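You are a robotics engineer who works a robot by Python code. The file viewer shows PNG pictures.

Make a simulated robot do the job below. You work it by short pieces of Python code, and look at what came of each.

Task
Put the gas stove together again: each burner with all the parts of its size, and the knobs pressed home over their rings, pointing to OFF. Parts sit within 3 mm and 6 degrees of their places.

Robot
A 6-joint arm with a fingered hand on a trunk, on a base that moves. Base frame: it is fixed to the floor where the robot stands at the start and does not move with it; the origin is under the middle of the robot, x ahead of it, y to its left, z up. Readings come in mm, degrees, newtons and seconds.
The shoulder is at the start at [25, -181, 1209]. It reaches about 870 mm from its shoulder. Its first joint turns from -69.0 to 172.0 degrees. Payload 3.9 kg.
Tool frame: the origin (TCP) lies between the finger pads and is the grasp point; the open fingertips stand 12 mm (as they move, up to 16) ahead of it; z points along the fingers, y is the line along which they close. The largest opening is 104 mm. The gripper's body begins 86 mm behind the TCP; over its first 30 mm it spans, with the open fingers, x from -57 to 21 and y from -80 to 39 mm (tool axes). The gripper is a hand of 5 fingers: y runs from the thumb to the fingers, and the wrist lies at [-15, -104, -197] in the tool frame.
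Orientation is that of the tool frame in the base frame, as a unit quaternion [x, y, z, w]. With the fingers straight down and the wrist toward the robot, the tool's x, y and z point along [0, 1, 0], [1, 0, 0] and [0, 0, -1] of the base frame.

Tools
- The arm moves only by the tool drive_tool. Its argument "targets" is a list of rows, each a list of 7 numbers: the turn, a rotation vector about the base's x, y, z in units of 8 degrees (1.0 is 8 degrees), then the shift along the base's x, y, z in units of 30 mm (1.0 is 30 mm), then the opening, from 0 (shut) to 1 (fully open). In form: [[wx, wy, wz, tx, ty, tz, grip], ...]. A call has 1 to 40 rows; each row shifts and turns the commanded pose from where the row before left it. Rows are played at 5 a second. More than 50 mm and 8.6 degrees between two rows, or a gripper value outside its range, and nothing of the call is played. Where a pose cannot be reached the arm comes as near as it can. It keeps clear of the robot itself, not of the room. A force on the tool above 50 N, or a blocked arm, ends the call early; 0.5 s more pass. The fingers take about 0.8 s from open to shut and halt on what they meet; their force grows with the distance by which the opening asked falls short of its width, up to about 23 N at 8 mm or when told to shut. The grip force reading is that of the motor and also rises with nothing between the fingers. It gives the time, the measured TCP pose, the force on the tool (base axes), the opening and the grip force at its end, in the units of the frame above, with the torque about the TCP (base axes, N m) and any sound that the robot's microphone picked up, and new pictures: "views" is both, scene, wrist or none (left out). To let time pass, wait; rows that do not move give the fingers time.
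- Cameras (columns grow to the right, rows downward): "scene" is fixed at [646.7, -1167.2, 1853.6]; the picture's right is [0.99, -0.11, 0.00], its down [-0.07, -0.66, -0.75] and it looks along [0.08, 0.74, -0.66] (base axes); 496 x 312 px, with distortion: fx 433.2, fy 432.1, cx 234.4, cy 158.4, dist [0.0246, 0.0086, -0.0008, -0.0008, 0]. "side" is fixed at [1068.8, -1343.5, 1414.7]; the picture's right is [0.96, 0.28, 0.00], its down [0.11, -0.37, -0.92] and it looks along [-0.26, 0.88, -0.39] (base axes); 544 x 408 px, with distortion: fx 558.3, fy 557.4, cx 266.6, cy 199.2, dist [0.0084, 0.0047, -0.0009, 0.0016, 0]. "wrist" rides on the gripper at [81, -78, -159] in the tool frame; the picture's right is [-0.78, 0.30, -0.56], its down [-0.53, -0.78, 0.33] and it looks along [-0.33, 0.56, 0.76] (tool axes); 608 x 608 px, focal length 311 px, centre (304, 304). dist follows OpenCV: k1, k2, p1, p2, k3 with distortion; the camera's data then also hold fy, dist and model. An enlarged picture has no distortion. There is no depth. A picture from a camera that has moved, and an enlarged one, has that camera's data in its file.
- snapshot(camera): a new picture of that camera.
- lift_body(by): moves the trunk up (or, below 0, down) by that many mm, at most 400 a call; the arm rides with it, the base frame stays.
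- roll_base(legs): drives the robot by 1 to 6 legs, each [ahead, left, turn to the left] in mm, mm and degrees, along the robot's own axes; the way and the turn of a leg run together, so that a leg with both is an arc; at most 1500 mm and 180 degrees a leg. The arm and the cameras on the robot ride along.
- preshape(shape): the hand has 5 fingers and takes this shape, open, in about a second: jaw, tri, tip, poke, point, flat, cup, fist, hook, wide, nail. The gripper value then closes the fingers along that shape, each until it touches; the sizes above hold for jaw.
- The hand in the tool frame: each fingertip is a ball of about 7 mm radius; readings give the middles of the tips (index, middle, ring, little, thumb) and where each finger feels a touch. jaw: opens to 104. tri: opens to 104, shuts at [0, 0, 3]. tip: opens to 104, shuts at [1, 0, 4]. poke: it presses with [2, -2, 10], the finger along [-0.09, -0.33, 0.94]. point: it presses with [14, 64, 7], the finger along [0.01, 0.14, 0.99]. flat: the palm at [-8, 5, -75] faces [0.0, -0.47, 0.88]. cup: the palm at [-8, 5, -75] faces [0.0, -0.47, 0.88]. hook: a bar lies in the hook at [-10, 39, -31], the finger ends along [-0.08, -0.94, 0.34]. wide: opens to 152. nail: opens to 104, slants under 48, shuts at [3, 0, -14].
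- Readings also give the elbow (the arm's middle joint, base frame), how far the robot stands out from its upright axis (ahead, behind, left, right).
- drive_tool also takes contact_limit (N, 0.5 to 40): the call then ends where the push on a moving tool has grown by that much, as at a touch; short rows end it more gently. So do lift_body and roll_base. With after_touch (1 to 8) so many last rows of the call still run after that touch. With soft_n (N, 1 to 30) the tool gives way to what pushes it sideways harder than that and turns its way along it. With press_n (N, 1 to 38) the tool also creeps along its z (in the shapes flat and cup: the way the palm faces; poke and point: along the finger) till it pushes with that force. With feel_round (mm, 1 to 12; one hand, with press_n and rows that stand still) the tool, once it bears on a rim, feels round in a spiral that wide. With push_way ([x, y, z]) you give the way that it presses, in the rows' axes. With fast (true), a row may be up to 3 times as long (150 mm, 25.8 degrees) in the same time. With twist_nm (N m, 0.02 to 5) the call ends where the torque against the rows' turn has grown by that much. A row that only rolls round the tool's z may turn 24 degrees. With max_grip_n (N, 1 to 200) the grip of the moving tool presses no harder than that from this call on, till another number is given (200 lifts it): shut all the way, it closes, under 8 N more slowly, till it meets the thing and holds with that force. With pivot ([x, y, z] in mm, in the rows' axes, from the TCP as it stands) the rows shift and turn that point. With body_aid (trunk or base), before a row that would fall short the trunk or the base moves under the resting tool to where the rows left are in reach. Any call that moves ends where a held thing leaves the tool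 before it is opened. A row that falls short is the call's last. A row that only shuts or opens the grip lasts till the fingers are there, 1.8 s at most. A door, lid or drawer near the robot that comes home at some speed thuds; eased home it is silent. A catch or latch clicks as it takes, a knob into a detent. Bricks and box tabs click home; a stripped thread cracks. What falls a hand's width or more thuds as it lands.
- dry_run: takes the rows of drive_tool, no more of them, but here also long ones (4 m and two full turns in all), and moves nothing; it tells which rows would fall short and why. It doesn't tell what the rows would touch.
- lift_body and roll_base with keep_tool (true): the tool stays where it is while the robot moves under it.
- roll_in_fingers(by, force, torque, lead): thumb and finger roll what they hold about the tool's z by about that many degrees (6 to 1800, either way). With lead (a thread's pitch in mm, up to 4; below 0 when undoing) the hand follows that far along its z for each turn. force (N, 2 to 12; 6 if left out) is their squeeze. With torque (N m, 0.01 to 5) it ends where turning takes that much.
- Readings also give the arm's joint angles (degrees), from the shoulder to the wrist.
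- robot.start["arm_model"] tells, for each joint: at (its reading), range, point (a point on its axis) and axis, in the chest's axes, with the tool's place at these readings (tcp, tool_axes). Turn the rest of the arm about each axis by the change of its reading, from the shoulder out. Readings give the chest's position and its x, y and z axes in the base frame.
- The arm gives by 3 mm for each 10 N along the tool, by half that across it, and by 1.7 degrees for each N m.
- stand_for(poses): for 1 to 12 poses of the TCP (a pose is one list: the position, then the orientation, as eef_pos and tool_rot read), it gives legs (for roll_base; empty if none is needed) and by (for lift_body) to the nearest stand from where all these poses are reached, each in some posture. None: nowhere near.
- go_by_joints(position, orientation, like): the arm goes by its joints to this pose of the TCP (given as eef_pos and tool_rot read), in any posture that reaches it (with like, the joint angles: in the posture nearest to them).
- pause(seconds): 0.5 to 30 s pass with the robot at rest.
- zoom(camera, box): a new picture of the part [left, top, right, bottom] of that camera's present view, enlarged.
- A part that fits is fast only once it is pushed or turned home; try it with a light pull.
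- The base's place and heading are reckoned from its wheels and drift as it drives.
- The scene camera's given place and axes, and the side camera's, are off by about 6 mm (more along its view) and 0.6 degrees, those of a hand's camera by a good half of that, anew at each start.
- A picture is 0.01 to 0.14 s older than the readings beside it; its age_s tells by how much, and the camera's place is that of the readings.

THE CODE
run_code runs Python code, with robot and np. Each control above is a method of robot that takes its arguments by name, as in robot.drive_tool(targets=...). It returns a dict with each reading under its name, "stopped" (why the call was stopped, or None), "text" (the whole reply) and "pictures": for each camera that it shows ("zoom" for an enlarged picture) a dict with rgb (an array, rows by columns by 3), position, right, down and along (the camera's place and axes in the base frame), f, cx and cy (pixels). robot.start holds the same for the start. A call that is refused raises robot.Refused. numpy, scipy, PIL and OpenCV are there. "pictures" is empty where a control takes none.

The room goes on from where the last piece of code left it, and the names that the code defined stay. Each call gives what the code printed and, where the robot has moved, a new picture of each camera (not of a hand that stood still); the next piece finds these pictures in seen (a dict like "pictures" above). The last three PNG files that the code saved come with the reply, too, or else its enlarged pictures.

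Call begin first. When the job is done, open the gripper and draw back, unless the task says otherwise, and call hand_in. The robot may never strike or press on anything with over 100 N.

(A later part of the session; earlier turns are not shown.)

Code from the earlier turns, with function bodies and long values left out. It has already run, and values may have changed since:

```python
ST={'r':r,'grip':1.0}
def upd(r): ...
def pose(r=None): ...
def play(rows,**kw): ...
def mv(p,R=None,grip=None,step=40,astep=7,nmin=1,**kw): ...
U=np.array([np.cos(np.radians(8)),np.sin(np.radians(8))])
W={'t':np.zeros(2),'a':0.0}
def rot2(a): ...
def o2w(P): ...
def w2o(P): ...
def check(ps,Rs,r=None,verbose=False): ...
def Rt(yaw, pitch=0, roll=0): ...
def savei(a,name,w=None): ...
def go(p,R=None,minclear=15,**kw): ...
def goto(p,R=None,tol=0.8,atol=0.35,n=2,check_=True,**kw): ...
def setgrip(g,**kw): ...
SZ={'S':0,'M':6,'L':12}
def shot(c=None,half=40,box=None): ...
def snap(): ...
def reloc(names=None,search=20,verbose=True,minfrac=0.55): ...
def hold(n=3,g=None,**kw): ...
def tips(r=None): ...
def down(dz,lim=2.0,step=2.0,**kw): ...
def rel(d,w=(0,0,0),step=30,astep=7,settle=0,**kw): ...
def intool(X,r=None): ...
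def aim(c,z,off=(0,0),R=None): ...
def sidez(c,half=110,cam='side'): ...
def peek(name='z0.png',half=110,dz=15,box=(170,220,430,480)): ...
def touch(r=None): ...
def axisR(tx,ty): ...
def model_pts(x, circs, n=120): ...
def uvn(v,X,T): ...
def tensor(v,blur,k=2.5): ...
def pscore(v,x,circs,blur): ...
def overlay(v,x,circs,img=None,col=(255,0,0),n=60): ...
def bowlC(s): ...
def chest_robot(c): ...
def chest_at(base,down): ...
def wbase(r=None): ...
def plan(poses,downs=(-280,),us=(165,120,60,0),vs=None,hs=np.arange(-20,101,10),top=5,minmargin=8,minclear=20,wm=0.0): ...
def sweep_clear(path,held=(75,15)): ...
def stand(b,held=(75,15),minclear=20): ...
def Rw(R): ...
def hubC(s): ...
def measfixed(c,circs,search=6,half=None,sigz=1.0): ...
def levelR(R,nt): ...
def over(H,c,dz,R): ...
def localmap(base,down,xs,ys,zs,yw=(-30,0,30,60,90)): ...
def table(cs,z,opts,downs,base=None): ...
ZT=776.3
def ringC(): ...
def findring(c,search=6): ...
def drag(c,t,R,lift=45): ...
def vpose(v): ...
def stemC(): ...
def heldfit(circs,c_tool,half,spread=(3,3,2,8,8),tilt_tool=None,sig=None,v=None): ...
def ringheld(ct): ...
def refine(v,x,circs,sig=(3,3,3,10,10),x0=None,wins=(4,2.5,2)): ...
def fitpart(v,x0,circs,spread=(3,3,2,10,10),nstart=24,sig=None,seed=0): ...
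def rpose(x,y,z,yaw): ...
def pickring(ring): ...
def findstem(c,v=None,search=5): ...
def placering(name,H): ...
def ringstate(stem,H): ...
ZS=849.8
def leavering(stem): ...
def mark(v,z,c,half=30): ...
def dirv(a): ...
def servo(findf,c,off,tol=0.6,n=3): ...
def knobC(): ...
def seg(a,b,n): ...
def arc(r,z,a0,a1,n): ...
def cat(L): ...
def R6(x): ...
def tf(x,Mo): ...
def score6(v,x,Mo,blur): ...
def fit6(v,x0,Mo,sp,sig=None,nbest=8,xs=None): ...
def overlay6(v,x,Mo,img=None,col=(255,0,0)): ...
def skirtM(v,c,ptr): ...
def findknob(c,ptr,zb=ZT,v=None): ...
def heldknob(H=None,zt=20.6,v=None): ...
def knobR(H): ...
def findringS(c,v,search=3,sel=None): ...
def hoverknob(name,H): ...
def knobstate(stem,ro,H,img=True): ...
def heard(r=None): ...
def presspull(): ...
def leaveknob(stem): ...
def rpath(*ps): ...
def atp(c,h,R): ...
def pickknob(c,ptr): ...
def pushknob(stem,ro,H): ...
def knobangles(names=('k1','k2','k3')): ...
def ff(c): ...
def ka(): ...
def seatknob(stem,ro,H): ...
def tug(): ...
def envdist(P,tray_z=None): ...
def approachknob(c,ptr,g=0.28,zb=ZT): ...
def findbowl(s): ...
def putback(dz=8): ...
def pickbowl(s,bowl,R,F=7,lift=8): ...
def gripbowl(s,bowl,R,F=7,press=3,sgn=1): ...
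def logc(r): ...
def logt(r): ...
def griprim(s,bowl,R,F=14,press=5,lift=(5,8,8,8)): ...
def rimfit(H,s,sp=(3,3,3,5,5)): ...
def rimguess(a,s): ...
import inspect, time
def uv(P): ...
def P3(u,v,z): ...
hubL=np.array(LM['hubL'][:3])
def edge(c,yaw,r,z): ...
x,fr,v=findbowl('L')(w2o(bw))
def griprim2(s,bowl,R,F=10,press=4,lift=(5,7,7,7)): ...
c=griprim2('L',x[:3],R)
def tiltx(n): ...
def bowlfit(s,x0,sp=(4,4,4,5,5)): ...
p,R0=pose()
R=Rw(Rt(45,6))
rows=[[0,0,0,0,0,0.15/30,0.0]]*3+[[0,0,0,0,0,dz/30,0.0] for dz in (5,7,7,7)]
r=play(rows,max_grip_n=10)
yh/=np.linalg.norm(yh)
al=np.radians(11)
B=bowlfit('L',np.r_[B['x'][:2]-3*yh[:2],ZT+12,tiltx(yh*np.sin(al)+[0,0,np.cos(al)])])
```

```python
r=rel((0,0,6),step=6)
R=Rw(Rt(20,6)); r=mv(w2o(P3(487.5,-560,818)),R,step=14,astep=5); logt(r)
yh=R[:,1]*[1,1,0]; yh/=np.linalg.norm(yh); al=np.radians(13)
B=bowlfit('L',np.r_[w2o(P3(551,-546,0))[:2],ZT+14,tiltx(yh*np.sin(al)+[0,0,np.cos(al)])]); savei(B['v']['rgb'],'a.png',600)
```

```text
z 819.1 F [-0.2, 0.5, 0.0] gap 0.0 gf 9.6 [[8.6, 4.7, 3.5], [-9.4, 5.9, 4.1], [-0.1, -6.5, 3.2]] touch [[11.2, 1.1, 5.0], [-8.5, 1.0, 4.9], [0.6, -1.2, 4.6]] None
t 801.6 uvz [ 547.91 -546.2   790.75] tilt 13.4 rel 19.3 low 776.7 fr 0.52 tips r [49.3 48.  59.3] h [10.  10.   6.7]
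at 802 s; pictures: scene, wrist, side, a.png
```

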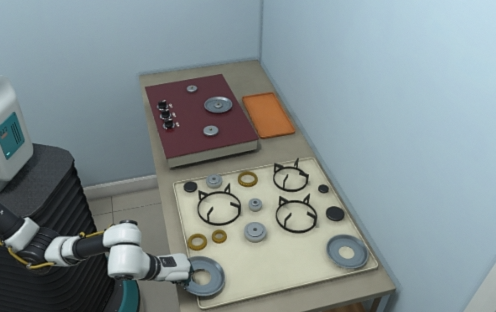

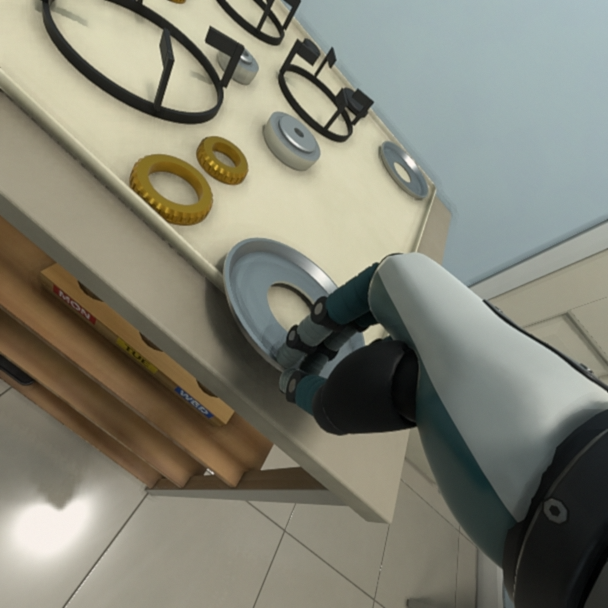

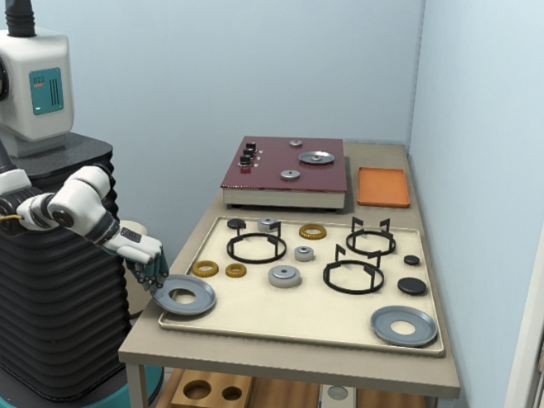

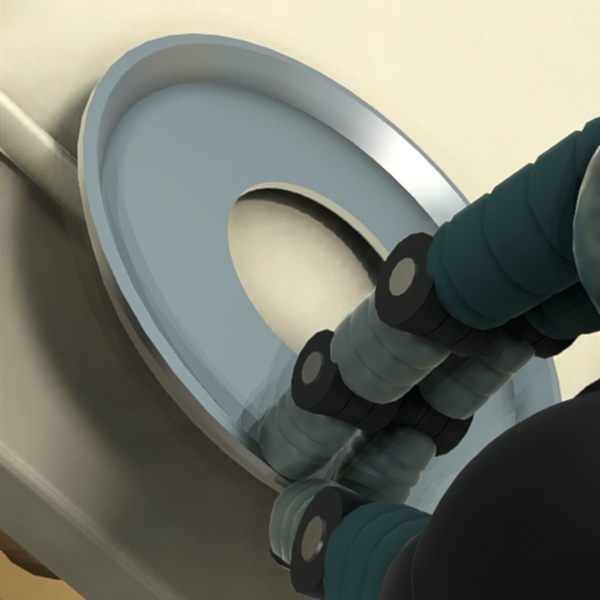

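```python
r=rel((0,0,-8),step=4); logt(r)
r=play([[0,0,0,0,0,0,g] for g in (0.06,0.1,0.14,0.14,0.14)]); logt(r)
al=np.radians(9); Uo=rot2(-W['a'])@U
B=bowlfit('L',np.r_[B['x'][:2],ZT+10,tiltx(np.r_[Uo*np.sin(al),np.cos(al)])]); savei(B['v']['rgb'],'a.png',600)
s_=sidez(P3(520,-550,800),90); savei(s_['rgb'],'b.png',700)
```

```text
z 809.8 F [0.7, -0.4, -0.9] gap 0.0 gf 10.1 [[8.6, 4.7, 3.5], [-8.7, 5.0, 3.8], [-0.1, -6.5, 3.2]] touch [[10.1, 1.2, 6.4], [-9.0, 1.0, 5.8], [1.4, -1.6, 3.6]] None
z 809.9 F [-1.1, 0.7, 0.3] gap 14.4 gf 0.1 [[8.9, 14.0, 4.1], [-8.2, 14.8, 3.8], [0.0, -14.3, 3.7]] touch [] None
t 804.5 uvz [ 550.81 -548.12  785.31] tilt 8.3 rel 14.2 low 776.5 fr 0.55 tips r [40.4 39.3 67. ] h [13.4 14.3  7.1]
at 805 s; pictures: scene, wrist, side, a.png, b.png
```

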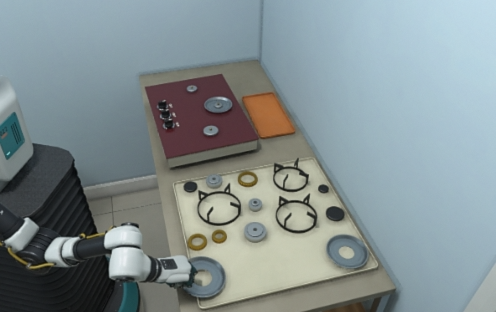

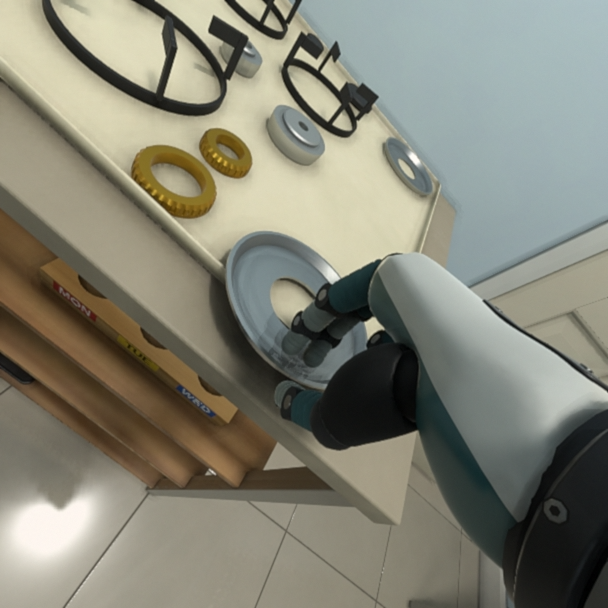

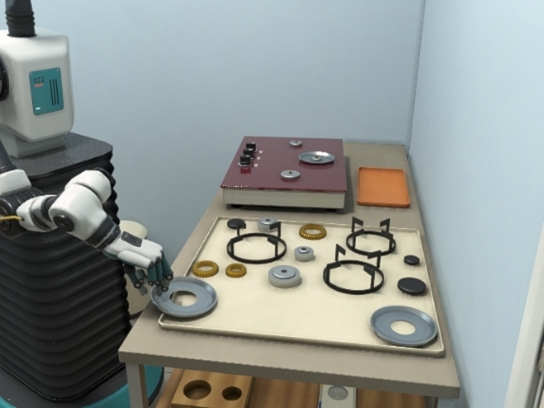

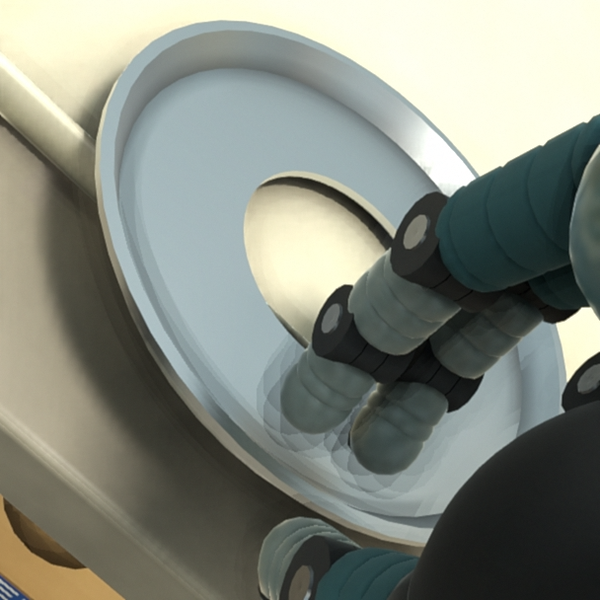

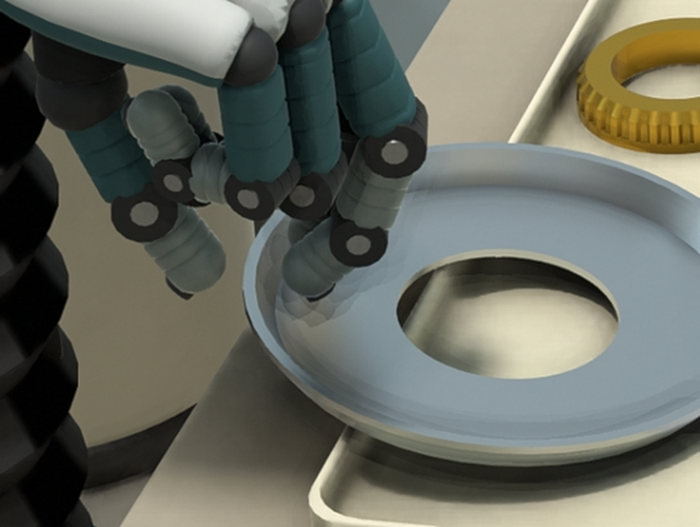

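```python
def fingerpose(B,s,R,r_,h,g):
    """TCP position that puts the two finger tips at radius r_ (as for S) and height h in the bowl"""
    n=B['n']; e=-R[:,0].copy(); e=np.cross(n,R[:,0]); e/=np.linalg.norm(e)
    if e@(R[:,1]+R[:,2])>0: e=-e
    F=B['x'][:3]+e*np.sqrt((r_+SZ[s])**2-8.5**2)+n*h
    return F-R@np.array([0.2,7+52*g,3.8])
g=0.085
print([np.round(c[:3],1) for c in check([fingerpose(B,'L',Rw(Rt(20,b)),43,10.5,g) for b in (6,35,62)],[Rw(Rt(20,b)) for b in (6,35,62)],verbose=True)])
setgrip(g); hold(2)
R=Rw(Rt(20,6)); r=mv(fingerpose(B,'L',R,43,11,g),R,step=3)
for b in (20,34,46):
    R=Rw(Rt(20,b)); r=mv(fingerpose(B,'L',R,43,11,g),R,astep=4.7); logt(r)
B=bowlfit('L',B['x']); savei(B['v']['rgb'],'a.png',600)
s_=sidez(P3(500,-550,800),70); savei(s_['rgb'],'b.png',700)
```

```text
[ 548. -514.  806.] err 0.0 margin 25 clear 122 [ 33.   2.   0.  92.  28. -84. -34.]
[ 549. -514.  800.] err 0.0 margin 29 clear 123 [ 18.  13.   0.  97.  60. -54. -46.]
[ 551. -513.  795.] err 0.0 margin 39 clear 105 [ 17.  20.   0.  80. 120. -44. -96.]
[array([  0. ,  24.8, 121.9]), array([  0. ,  28.7, 122.6]), array([  0. ,  38.7, 105.4])]
z 806.0 F [-0.2, 0.4, -0.4] gap 9.1 gf 0.1 [[8.9, 11.7, 4.5], [-9.2, 11.1, 3.4], [-0.3, -12.3, 3.1]] touch [] None
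z 800.3 F [-0.6, -0.4, -0.3] gap 9.1 gf 0.0 [[8.9, 11.7, 4.5], [-9.2, 11.1, 3.4], [-0.3, -12.3, 3.1]] touch [] None
z 797.8 F [-0.3, -0.6, -0.3] gap 9.1 gf 0.1 [[8.9, 11.7, 4.5], [-9.2, 11.1, 3.4], [-0.3, -12.3, 3.1]] touch [] None
t 810.5 uvz [ 551.52 -546.37  785.1 ] tilt 8.1 rel 54.2 low 776.5 fr 0.43 tips r [42.4 44.2 57.2] h [ 9.6 10.3 -8.7]
at 810 s; pictures: scene, wrist, side, a.png, b.png
```

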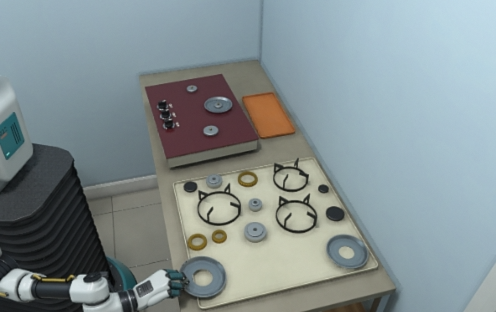

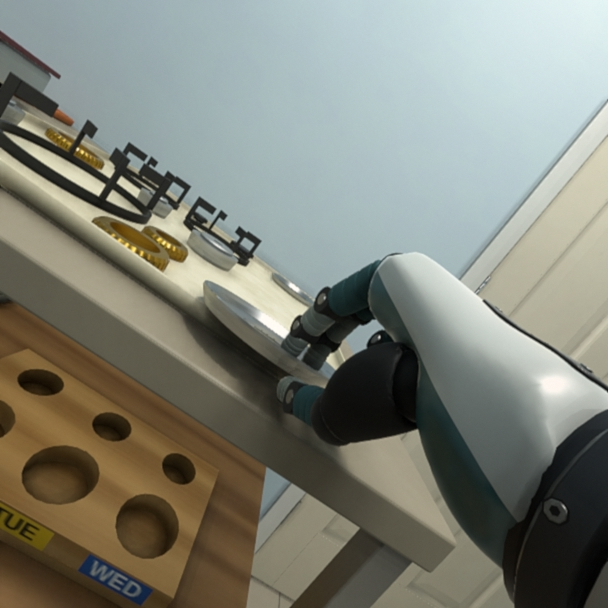

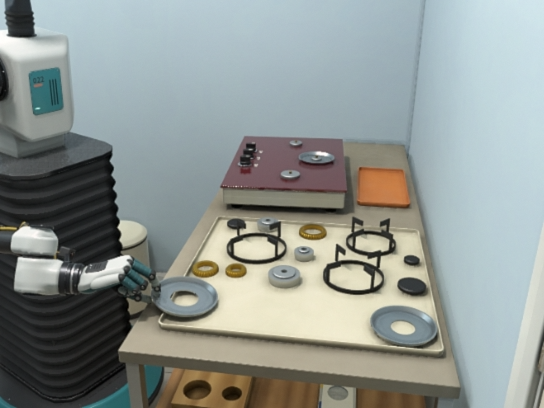

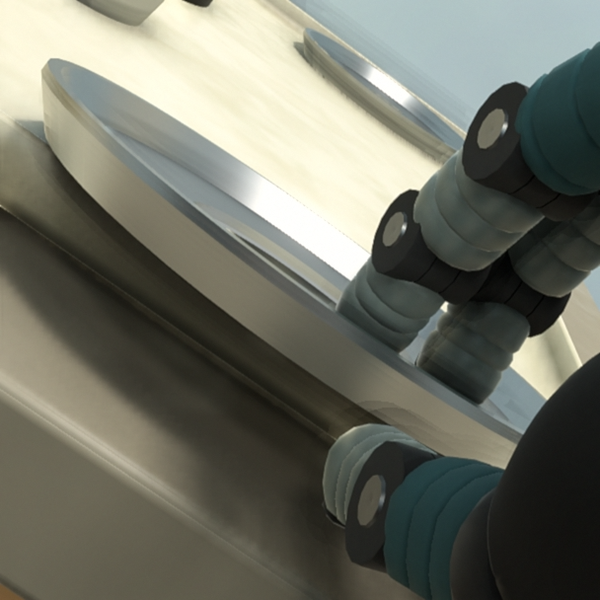

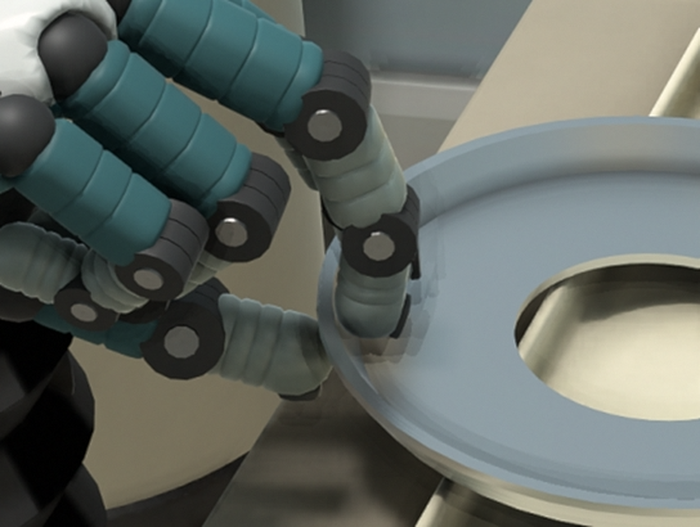

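```python
for b,r_ in ((57,42),(66,41)):
    R=Rw(Rt(20,b)); r=mv(fingerpose(B,'L',R,r_,11.5,g),R,astep=3,contact_limit=4); logt(r)
print(ST['r']['joint angles'])
snap(); v=shot(pose()[0],45); savei(v['rgb'],'a.png',600)
s_=sidez(P3(500,-550,800),70); savei(s_['rgb'],'b.png',700)
```

```text
z 795.9 F [0.1, 0.3, -0.6] gap 9.1 gf 0.0 [[8.9, 11.7, 4.5], [-9.2, 11.1, 3.4], [-0.3, -12.3, 3.1]] touch [] None
z 795.6 F [-0.4, 0.1, -0.1] gap 9.1 gf 0.1 [[8.9, 11.7, 4.5], [-9.2, 11.1, 3.4], [-0.3, -12.3, 3.1]] touch [] None
[18.3, 18.7, 0.0, 74.7, 127.2, -46.8, -104.4]
at 813 s; pictures: scene, wrist, side, a.png, b.png
```

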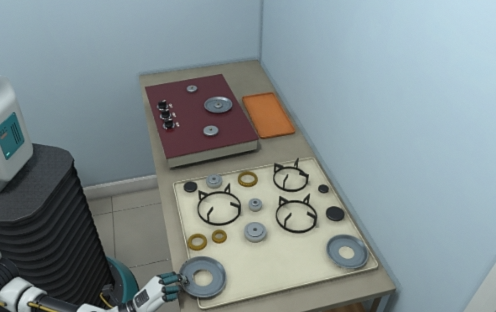

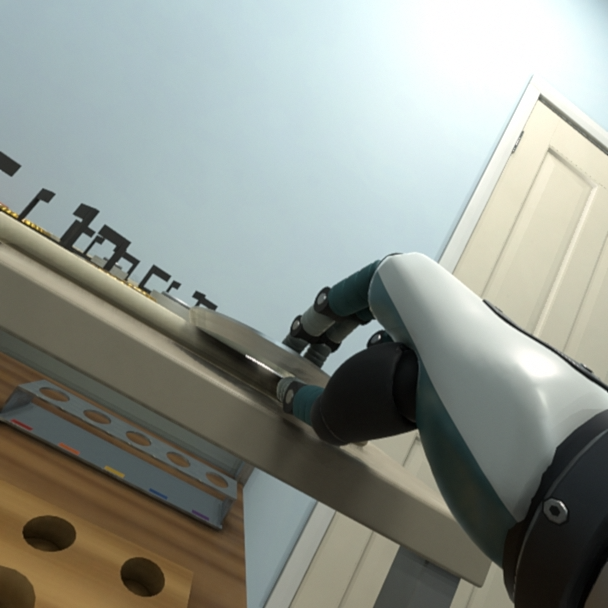

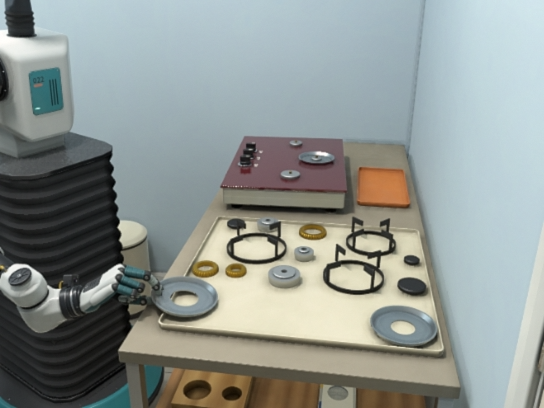

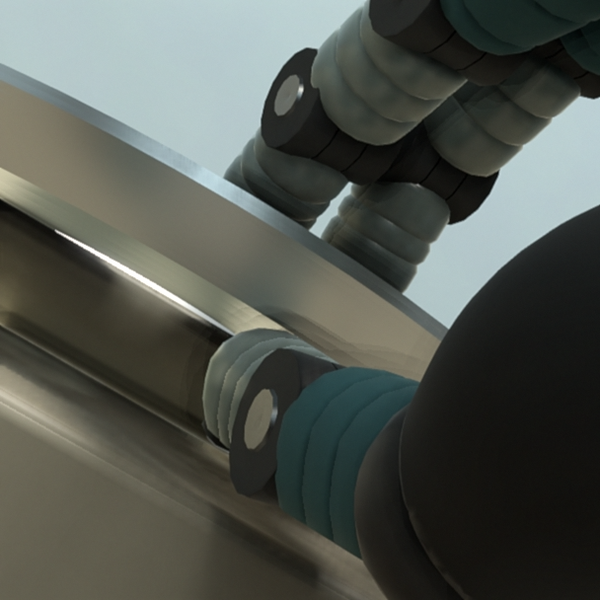

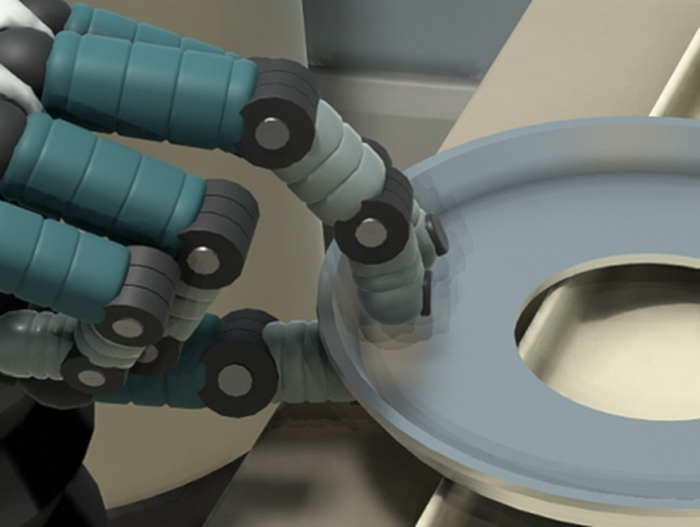

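```python
r=rel(np.r_[Uo*2,0],step=2)
r=play([[0]*6+[0.0]]*4,max_grip_n=9); logt(r)
for i in range(3):
    r=rel((0,0,15),step=5); logt(r)
snap(); v=shot(pose()[0]+np.r_[Uo*40,-10],85); savei(v['rgb'],'a.png',600)
s_=sidez(P3(540,-550,820),90); savei(s_['rgb'],'b.png',700)
```

```text
z 794.8 F [-0.7, 0.2, 0.1] gap 0.6 gf 9.4 [[8.2, 6.4, 4.0], [-9.3, 6.1, 3.6], [1.1, -7.9, 3.4]] touch [[7.9, 1.6, 4.7], [-8.9, 0.9, 4.6], [0.1, -3.1, 0.3]] None
z 808.7 F [-0.6, -0.2, -1.2] gap 0.6 gf 9.4 [[8.9, 6.3, 4.5], [-9.3, 6.1, 3.6], [1.1, -7.9, 3.4]] touch [[8.7, 3.2, 0.1], [-9.2, 1.0, 4.3], [-0.5, -3.2, 2.0]] None
z 824.2 F [-0.5, 0.1, -0.4] gap 0.5 gf 9.2 [[8.6, 6.0, 4.3], [-9.3, 6.1, 3.6], [-1.4, -8.1, 2.4]] touch [[8.5, 5.7, -4.1], [-9.3, 0.6, 3.9], [0.0, -2.4, 2.2]] None
z 839.8 F [-0.5, 0.6, -1.0] gap 0.5 gf 9.4 [[8.6, 6.0, 4.3], [-9.3, 6.1, 3.6], [-1.4, -8.1, 2.4]] touch [[9.5, 4.2, -4.8], [-8.2, 1.8, 4.0], [-0.3, -3.0, 1.7]] None
at 818 s; pictures: scene, wrist, side, a.png, b.png
```

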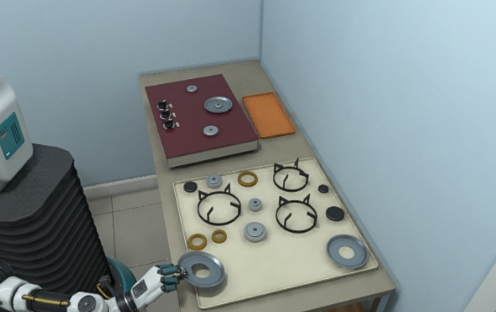

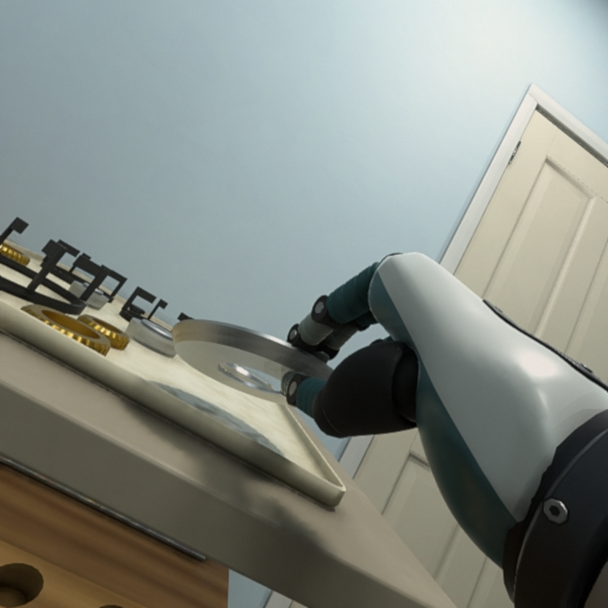

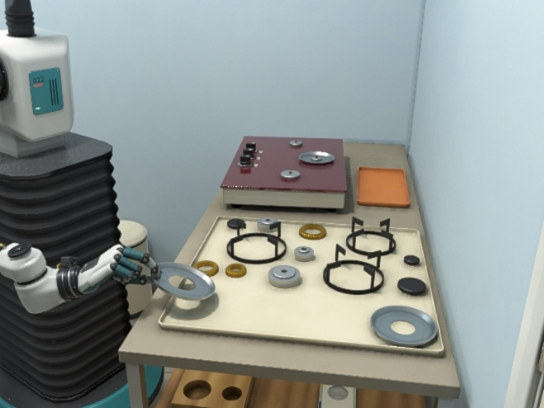

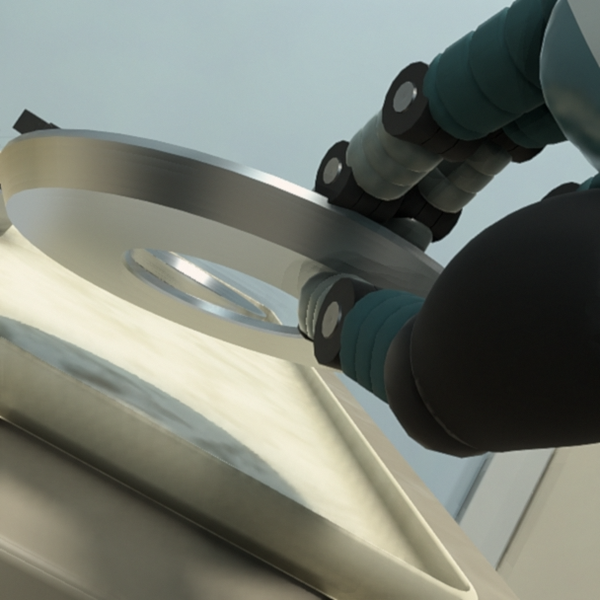

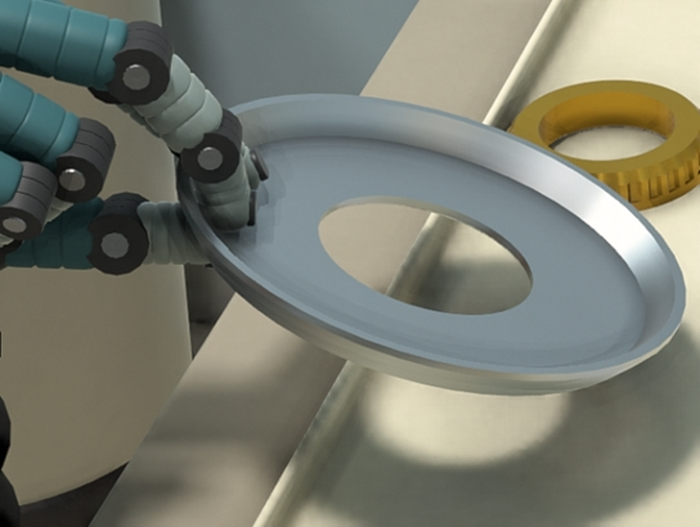

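```python
def underC(s): d=SZ[s]; return [(16.8+d,0.0),(49+d,0.0),(56+d,10.1)]
def ufit(H,s,sp=(5,5,5,6,6)):
    H=heldfit(underC(s),H['ct'],66+SZ[s],spread=sp,tilt_tool=H['nt'],sig=(10,10,10,20,20)); tl=np.degrees(np.arccos(axisR(*H['x'][3:])[2,2]))
    print('   t',ST['r']['time_s'],'tilt %.1f'%tl,'rel %.1f'%np.degrees(np.arccos(-H['nt'][2])),'lowest %.1f'%(H['x'][2]-(49+SZ[s])*np.sin(np.radians(tl)))); return H
a_=np.radians(88); H=dict(nt=np.array([0,np.sin(a_),-np.cos(a_)]),ct=np.array([0,0,3.])+56*np.array([0,np.cos(a_),np.sin(a_)]))
H=ufit(H,'L',sp=(6,6,6,10,10)); v0=H['v']
r=upd(robot.pause(seconds=15)); logt(r)
H=ufit(H,'L')
savei(np.hstack([v0['rgb'],H['v']['rgb']]),'a.png',1200)
```

```text
held [ 0.96  3.98 61.61] tilt(world) -9.7 17.9 n_tool [0.063, 0.996, -0.069] fr 0.38
   t 818.1 tilt 20.3 rel 86.0 lowest 797.0
z 839.3 F [0.9, 0.0, -1.0] gap 0.4 gf 9.2 [[9.7, 5.7, 3.5], [-9.2, 7.0, 3.9], [0.3, -6.7, 2.5]] touch [[9.1, 5.5, -3.7], [-8.6, 2.2, 4.0], [-0.2, -2.2, 2.1]] None
held [ 1.45  4.39 61.78] tilt(world) -9.2 18.3 n_tool [0.054, 0.997, -0.064] fr 0.36
   t 833.1 tilt 20.5 rel 86.3 lowest 796.7
at 833 s; pictures: scene, wrist, side, a.png
```

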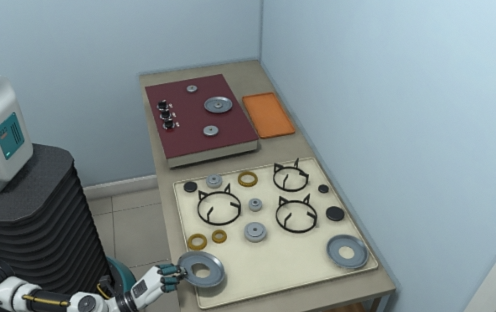

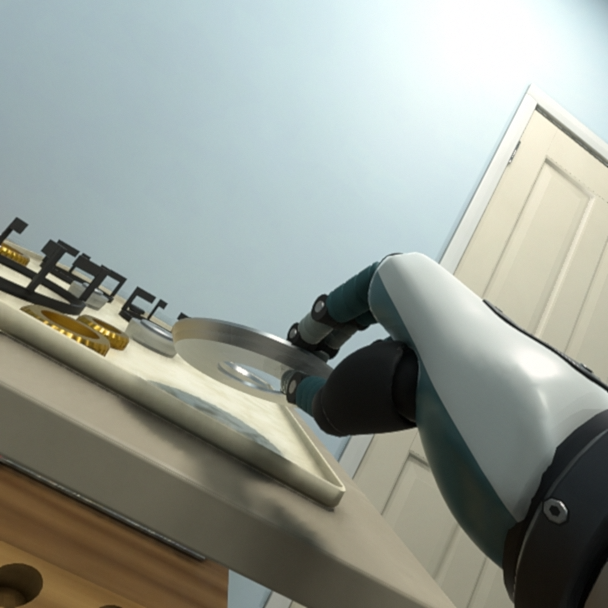

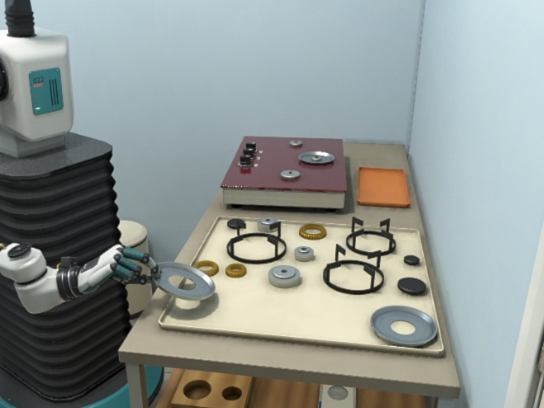

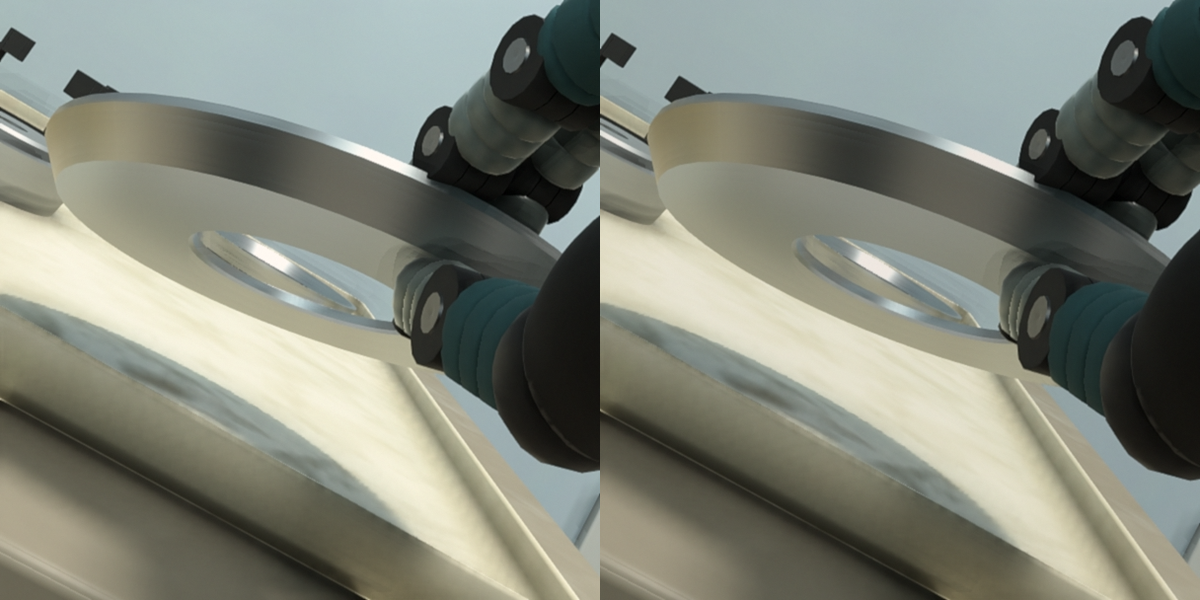

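```python
p,R=pose()
ps=[p+[0,0,80],w2o(np.r_[o2w(p)[:2]+[30,-25],1000])]; Rs=[Rw(Rt(20,62)),Rw(Rt(5,55))]
check(ps,Rs,verbose=True)
r=go(ps[0],Rs[0],step=20,astep=3); r=go(ps[1],Rs[1],step=20,astep=3); logt(r)
r=stand((77,-261,50),held=(70,130)); logt(r)
H=ufit(H,'L'); savei(H['v']['rgb'],'a.png',600)
```

```text
[ 558. -511.  919.] err 0.0 margin 41 clear 131 [ 17.  21.   0. 103.  95. -36. -62.]
[ 587. -538. 1000.] err 0.0 margin 31 clear 187 [ 24.   8.   0. 112.  42. -43. -23.]
z 998.4 F [-0.8, 0.3, -1.0] gap 0.4 gf 8.7 [[9.7, 5.7, 3.5], [-9.2, 7.0, 3.9], [-0.1, -7.2, 2.0]] touch [[9.4, 6.1, -4.4], [-8.7, 1.6, 3.1], [0.0, -2.4, 2.3]] None
Traceback (most recent call last):
  File "code124", line 6, in <module>
    r=stand((77,-261,50),held=(70,130)); logt(r)
  File "code35", line 19, in stand
    if max(m1,m2)<minclear: raise RuntimeError('sweep %.0f %.0f'%(m1,m2))
                            ^^^^^^^^^^^^^^^^^^^^^^^^^^^^^^^^^^^^^^^^^^^^^
RuntimeError: sweep 0 0
at 836 s; pictures: scene, wrist, side
```

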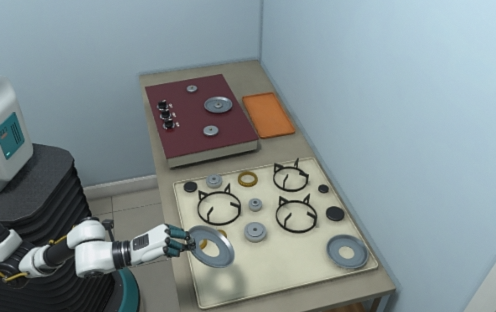

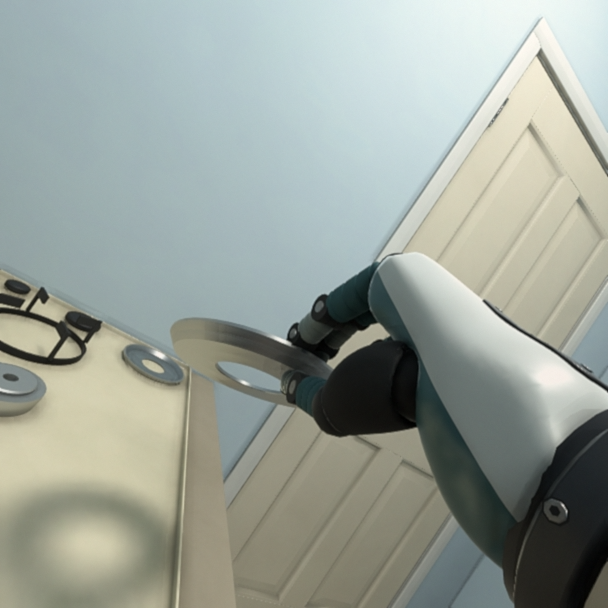

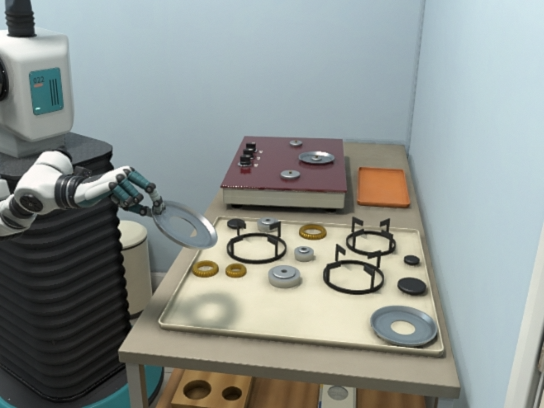

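```python
r=stand((77,-261,50),held=(20,135)); logt(r)
H=ufit(H,'L'); savei(H['v']['rgb'],'a.png',600)
```

```text
stand [  81.4 -262.4   47.8] u 44 sweep 38 38 None gap 0.4 gf 8.9
z 997.3 F [0.6, 0.5, -1.5] gap 0.4 gf 8.9 [[9.7, 5.7, 3.5], [-9.2, 7.0, 3.9], [-0.3, -7.2, 2.9]] touch [[9.7, 4.8, -4.6], [-10.3, 1.5, 4.3], [0.0, -1.7, 1.8]] None
held [ 1.29  3.81 62.39] tilt(world) -31.4 7.0 n_tool [0.063, 0.997, -0.055] fr 0.34
   t 840.5 tilt 32.2 rel 86.9 lowest 932.5
at 841 s; pictures: scene, wrist, side, a.png
```

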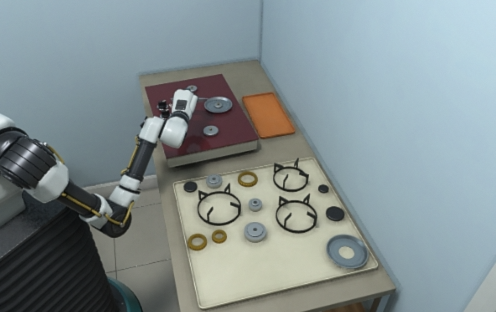

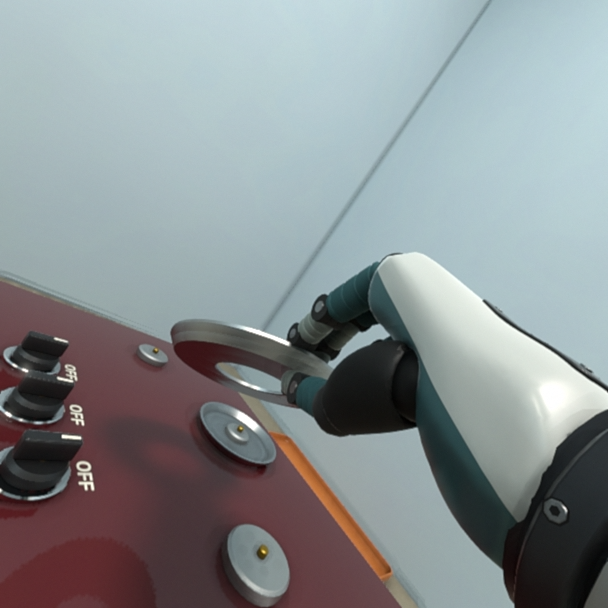

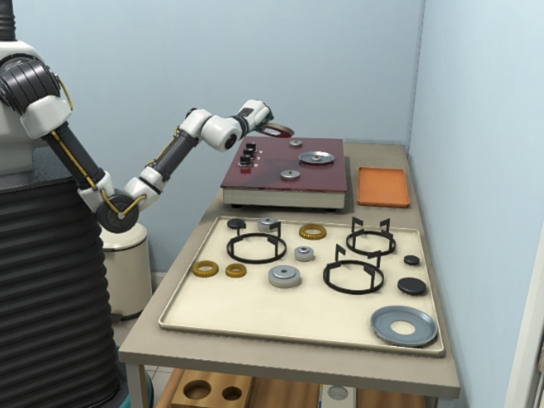

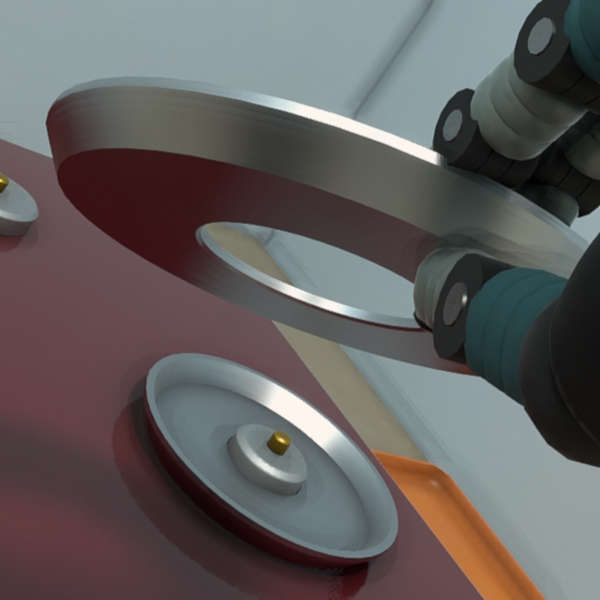

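```python
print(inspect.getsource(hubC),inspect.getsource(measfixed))
reloc(['hubL','hubS','hubM'],search=25,minfrac=0.4)
def edgepose(H,s,hub,R,dz,extra=1.5):
    """TCP position with the bowl's far base edge dz over the stove, where it must lie in the end"""
    n=R@H['nt']; d=n*[1,1,0]; d/=np.linalg.norm(d); e=np.cross(np.cross(n,d),n); e/=np.linalg.norm(e)
    E=np.r_[hub[:2],ZS+dz]+d*(49+SZ[s]+extra); return E-e*(49+SZ[s])-R@H['ct'],d,E
hub=w2o(hubL); R=Rw(Rt(65,55,0)); print('n world',R@H['nt'])
p,d,E=edgepose(H,'L',hub,R,30); check([p],[R],verbose=True)
r=goto(p,R,n=1,step=20,astep=3); logt(r)
H=ufit(H,'L')
v=shot(hub,45); x,fr=fitpart(v,np.r_[hub[:2],ZS,0,0],hubC('L'),spread=(8,8,.3,.05,.05),sig=(10,10,.2,.05,.05)); print(x,fr,x[:2]-hub[:2])
savei(overlay(v,x,hubC('L')),'a.png',600)
```

```text
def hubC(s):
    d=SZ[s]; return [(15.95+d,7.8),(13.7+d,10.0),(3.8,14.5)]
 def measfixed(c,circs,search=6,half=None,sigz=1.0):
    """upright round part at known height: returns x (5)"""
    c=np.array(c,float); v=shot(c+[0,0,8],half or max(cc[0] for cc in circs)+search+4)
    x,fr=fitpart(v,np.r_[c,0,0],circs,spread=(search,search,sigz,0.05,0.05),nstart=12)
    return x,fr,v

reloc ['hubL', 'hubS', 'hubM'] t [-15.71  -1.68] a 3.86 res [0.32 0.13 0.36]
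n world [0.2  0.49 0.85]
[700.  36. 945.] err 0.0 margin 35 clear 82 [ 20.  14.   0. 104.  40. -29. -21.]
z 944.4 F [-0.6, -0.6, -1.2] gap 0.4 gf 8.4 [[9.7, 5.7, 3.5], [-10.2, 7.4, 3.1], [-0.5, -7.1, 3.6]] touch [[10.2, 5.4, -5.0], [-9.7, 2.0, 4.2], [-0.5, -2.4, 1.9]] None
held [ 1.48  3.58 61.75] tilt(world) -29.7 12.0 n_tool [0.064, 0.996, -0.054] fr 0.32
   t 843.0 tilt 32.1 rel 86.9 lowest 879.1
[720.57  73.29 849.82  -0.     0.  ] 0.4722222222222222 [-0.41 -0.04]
at 843 s; pictures: scene, wrist, side, a.png
```

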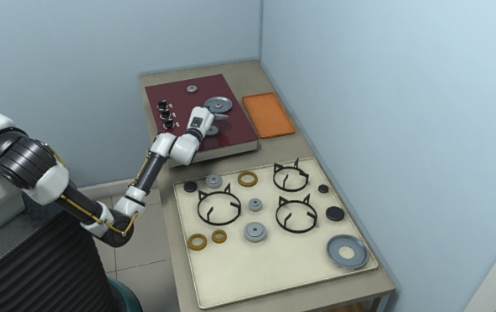

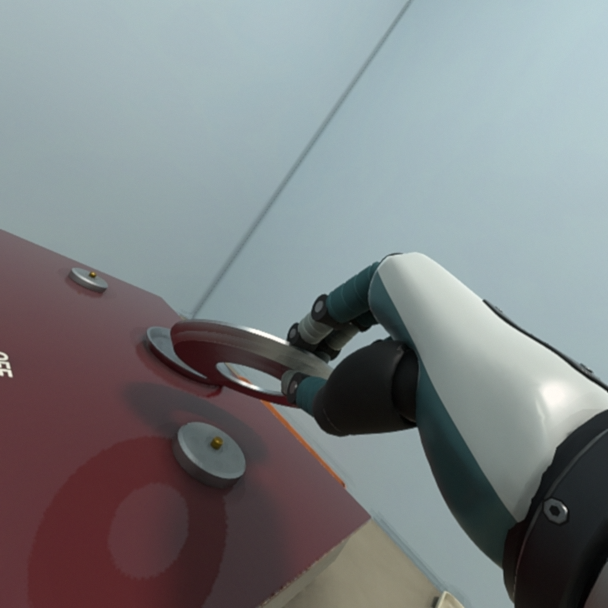

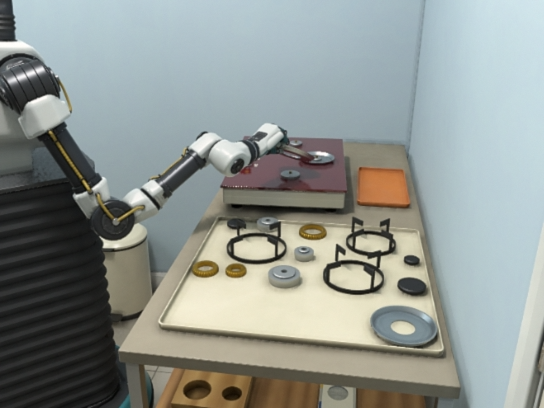

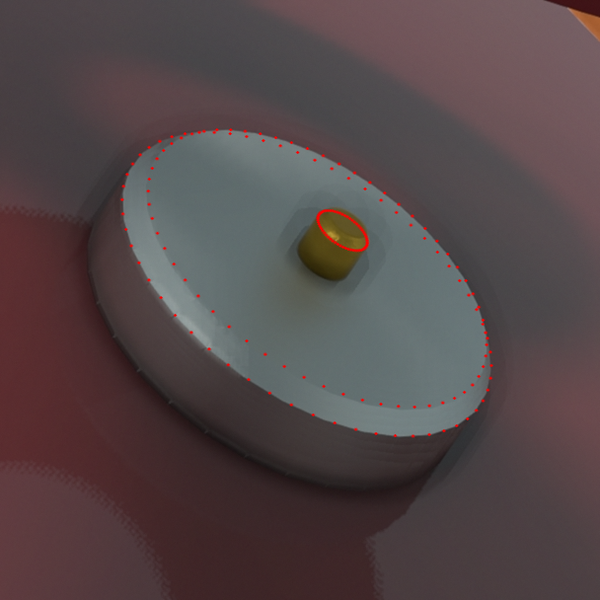

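```python
hub=np.r_[x[:2],ZS]; Z=np.array([0,0,1.])
Ft=np.array([0.2,6.3,4.])
p,d,E=edgepose(H,'L',hub,R,0,extra=1.5)
n=R@H['nt']; e=np.cross(np.cross(n,d),n); e/=np.linalg.norm(e); side=np.cross(Z,d)
Fw=p+R@Ft; Fb=np.array([(Fw-E)@e,(Fw-E)@side,(Fw-E)@n]); print('F in bowl',Fb,'d',d)
def laypose(E,d,Fb,al,R):
    a=np.radians(al); e=d*np.cos(a)-Z*np.sin(a); n=d*np.sin(a)+Z*np.cos(a)
    return E+Fb[0]*e+Fb[1]*np.cross(Z,d)+Fb[2]*n-R@Ft
seq=[(55,32),(52,25),(48,19),(42,14),(34,9),(25,4)]
check([laypose(E,d,Fb,al,Rw(Rt(65,b))) for b,al in seq],[Rw(Rt(65,b)) for b,al in seq],verbose=True)
r=goto(p+[0,0,5],R,step=10,n=1)
for b,al in seq[:3]:
    R=Rw(Rt(65,b)); r=mv(laypose(E,d,Fb,al,R),R,step=4,astep=2); logt(r)
def ngs(al): a=np.radians(al); return d*np.sin(a)+Z*np.cos(a)
def layfit(s,al,circs,sp=(4,4,3,5,5)):
    a=np.radians(al); c=E-(49+SZ[s])*(d*np.cos(a)-Z*np.sin(a)); snap(); v=shot(c+[0,0,2],64+SZ[s])
    x,fr=fitpart(v,np.r_[c,tiltx(ngs(al))],circs,spread=sp,sig=(8,8,8,15,15))
    xh,fh=fitpart(v,np.r_[hub,0,0],hubC(s),spread=(3,3,.3,.05,.05),sig=(10,10,.2,.05,.05),nstart=8)
    n=axisR(*x[3:])[:,2]; dd=n*[1,1,0]; dd/=np.linalg.norm(dd); tl=np.arccos(n[2]); cf=x[:3]+(49+SZ[s])*(dd*np.cos(tl)-Z*np.sin(tl))-(49+SZ[s])*dd
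    print('tilt %.1f'%np.degrees(tl),'side tilt %.1f'%np.degrees(n@side),'low %.1f'%(cf[2]-ZS),'flat centre - hub: along %.1f side %.1f'%((cf-xh[:3])@d,(cf-xh[:3])@side),'hub shift',np.round(xh[:2]-hub[:2],1),'fr %.2f %.2f'%(fr,fh))
    savei(overlay(v,xh,hubC(s),overlay(v,x,circs),col=(0,255,0)),'a.png',800); return x,xh
def allC(s): d_=SZ[s]; return [(16.8+d_,0.0),(49+d_,0.0),(53+d_,10.1),(56+d_,10.1)]
xb,xh=layfit('L',19,allC('L'))
s_=sidez(np.r_[hubL[:2],865],100); savei(s_['rgb'],'b.png',700)
```

```text
F in bowl [-118.38    4.28    5.74] d [0.37 0.93 0.  ]
[700.  36. 915.] err 0.0 margin 37 clear 52 [ 19.  14.   0. 101.  45. -26. -27.]
[698.  29. 903.] err 0.0 margin 37 clear 52 [ 18.  14.   0. 102.  43. -28. -25.]
[696.  24. 892.] err 0.0 margin 37 clear 56 [ 18.  14.   0. 102.  39. -32. -22.]
[694.  21. 883.] err 0.0 margin 37 clear 66 [ 19.  14.   0. 102.  35. -39. -18.]
[693.  19. 874.] err 0.0 margin 36 clear 77 [ 22.  13.   0. 101.  30. -49. -15.]
[693.  17. 865.] err 0.0 margin 34 clear 80 [ 27.  11.   0.  99.  26. -60. -14.]
z 915.0 F [0.1, 0.3, -1.1] gap 0.0 gf 8.6 [[7.4, 5.7, 3.3], [-10.0, 6.1, 4.0], [-1.1, -8.2, 2.9]] touch [[8.7, 4.9, -3.6], [-9.8, 0.5, 4.4], [-0.1, -3.3, 2.5]] None
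z 902.2 F [-0.2, -0.3, -0.3] gap 0.0 gf 8.8 [[7.8, 5.5, 3.6], [-10.0, 6.1, 4.0], [-1.1, -8.2, 2.9]] touch [[7.6, 0.9, 3.6], [-10.7, 1.6, 4.4], [-0.1, -3.2, 0.3]] None
z 891.7 F [-0.1, -0.1, 0.6] gap 0.0 gf 8.6 [[7.8, 5.5, 3.6], [-10.0, 6.1, 4.0], [1.3, -8.1, 2.7]] touch [[7.5, 0.7, 5.9], [-9.9, 1.5, 8.7], [0.7, -5.4, 0.2]] None
tilt 19.3 side tilt -0.8 low -6.8 flat centre - hub: along 13.6 side -6.8 hub shift [-5.  -2.4] fr 0.47 0.31
at 848 s; pictures: scene, wrist, side, a.png, b.png
```

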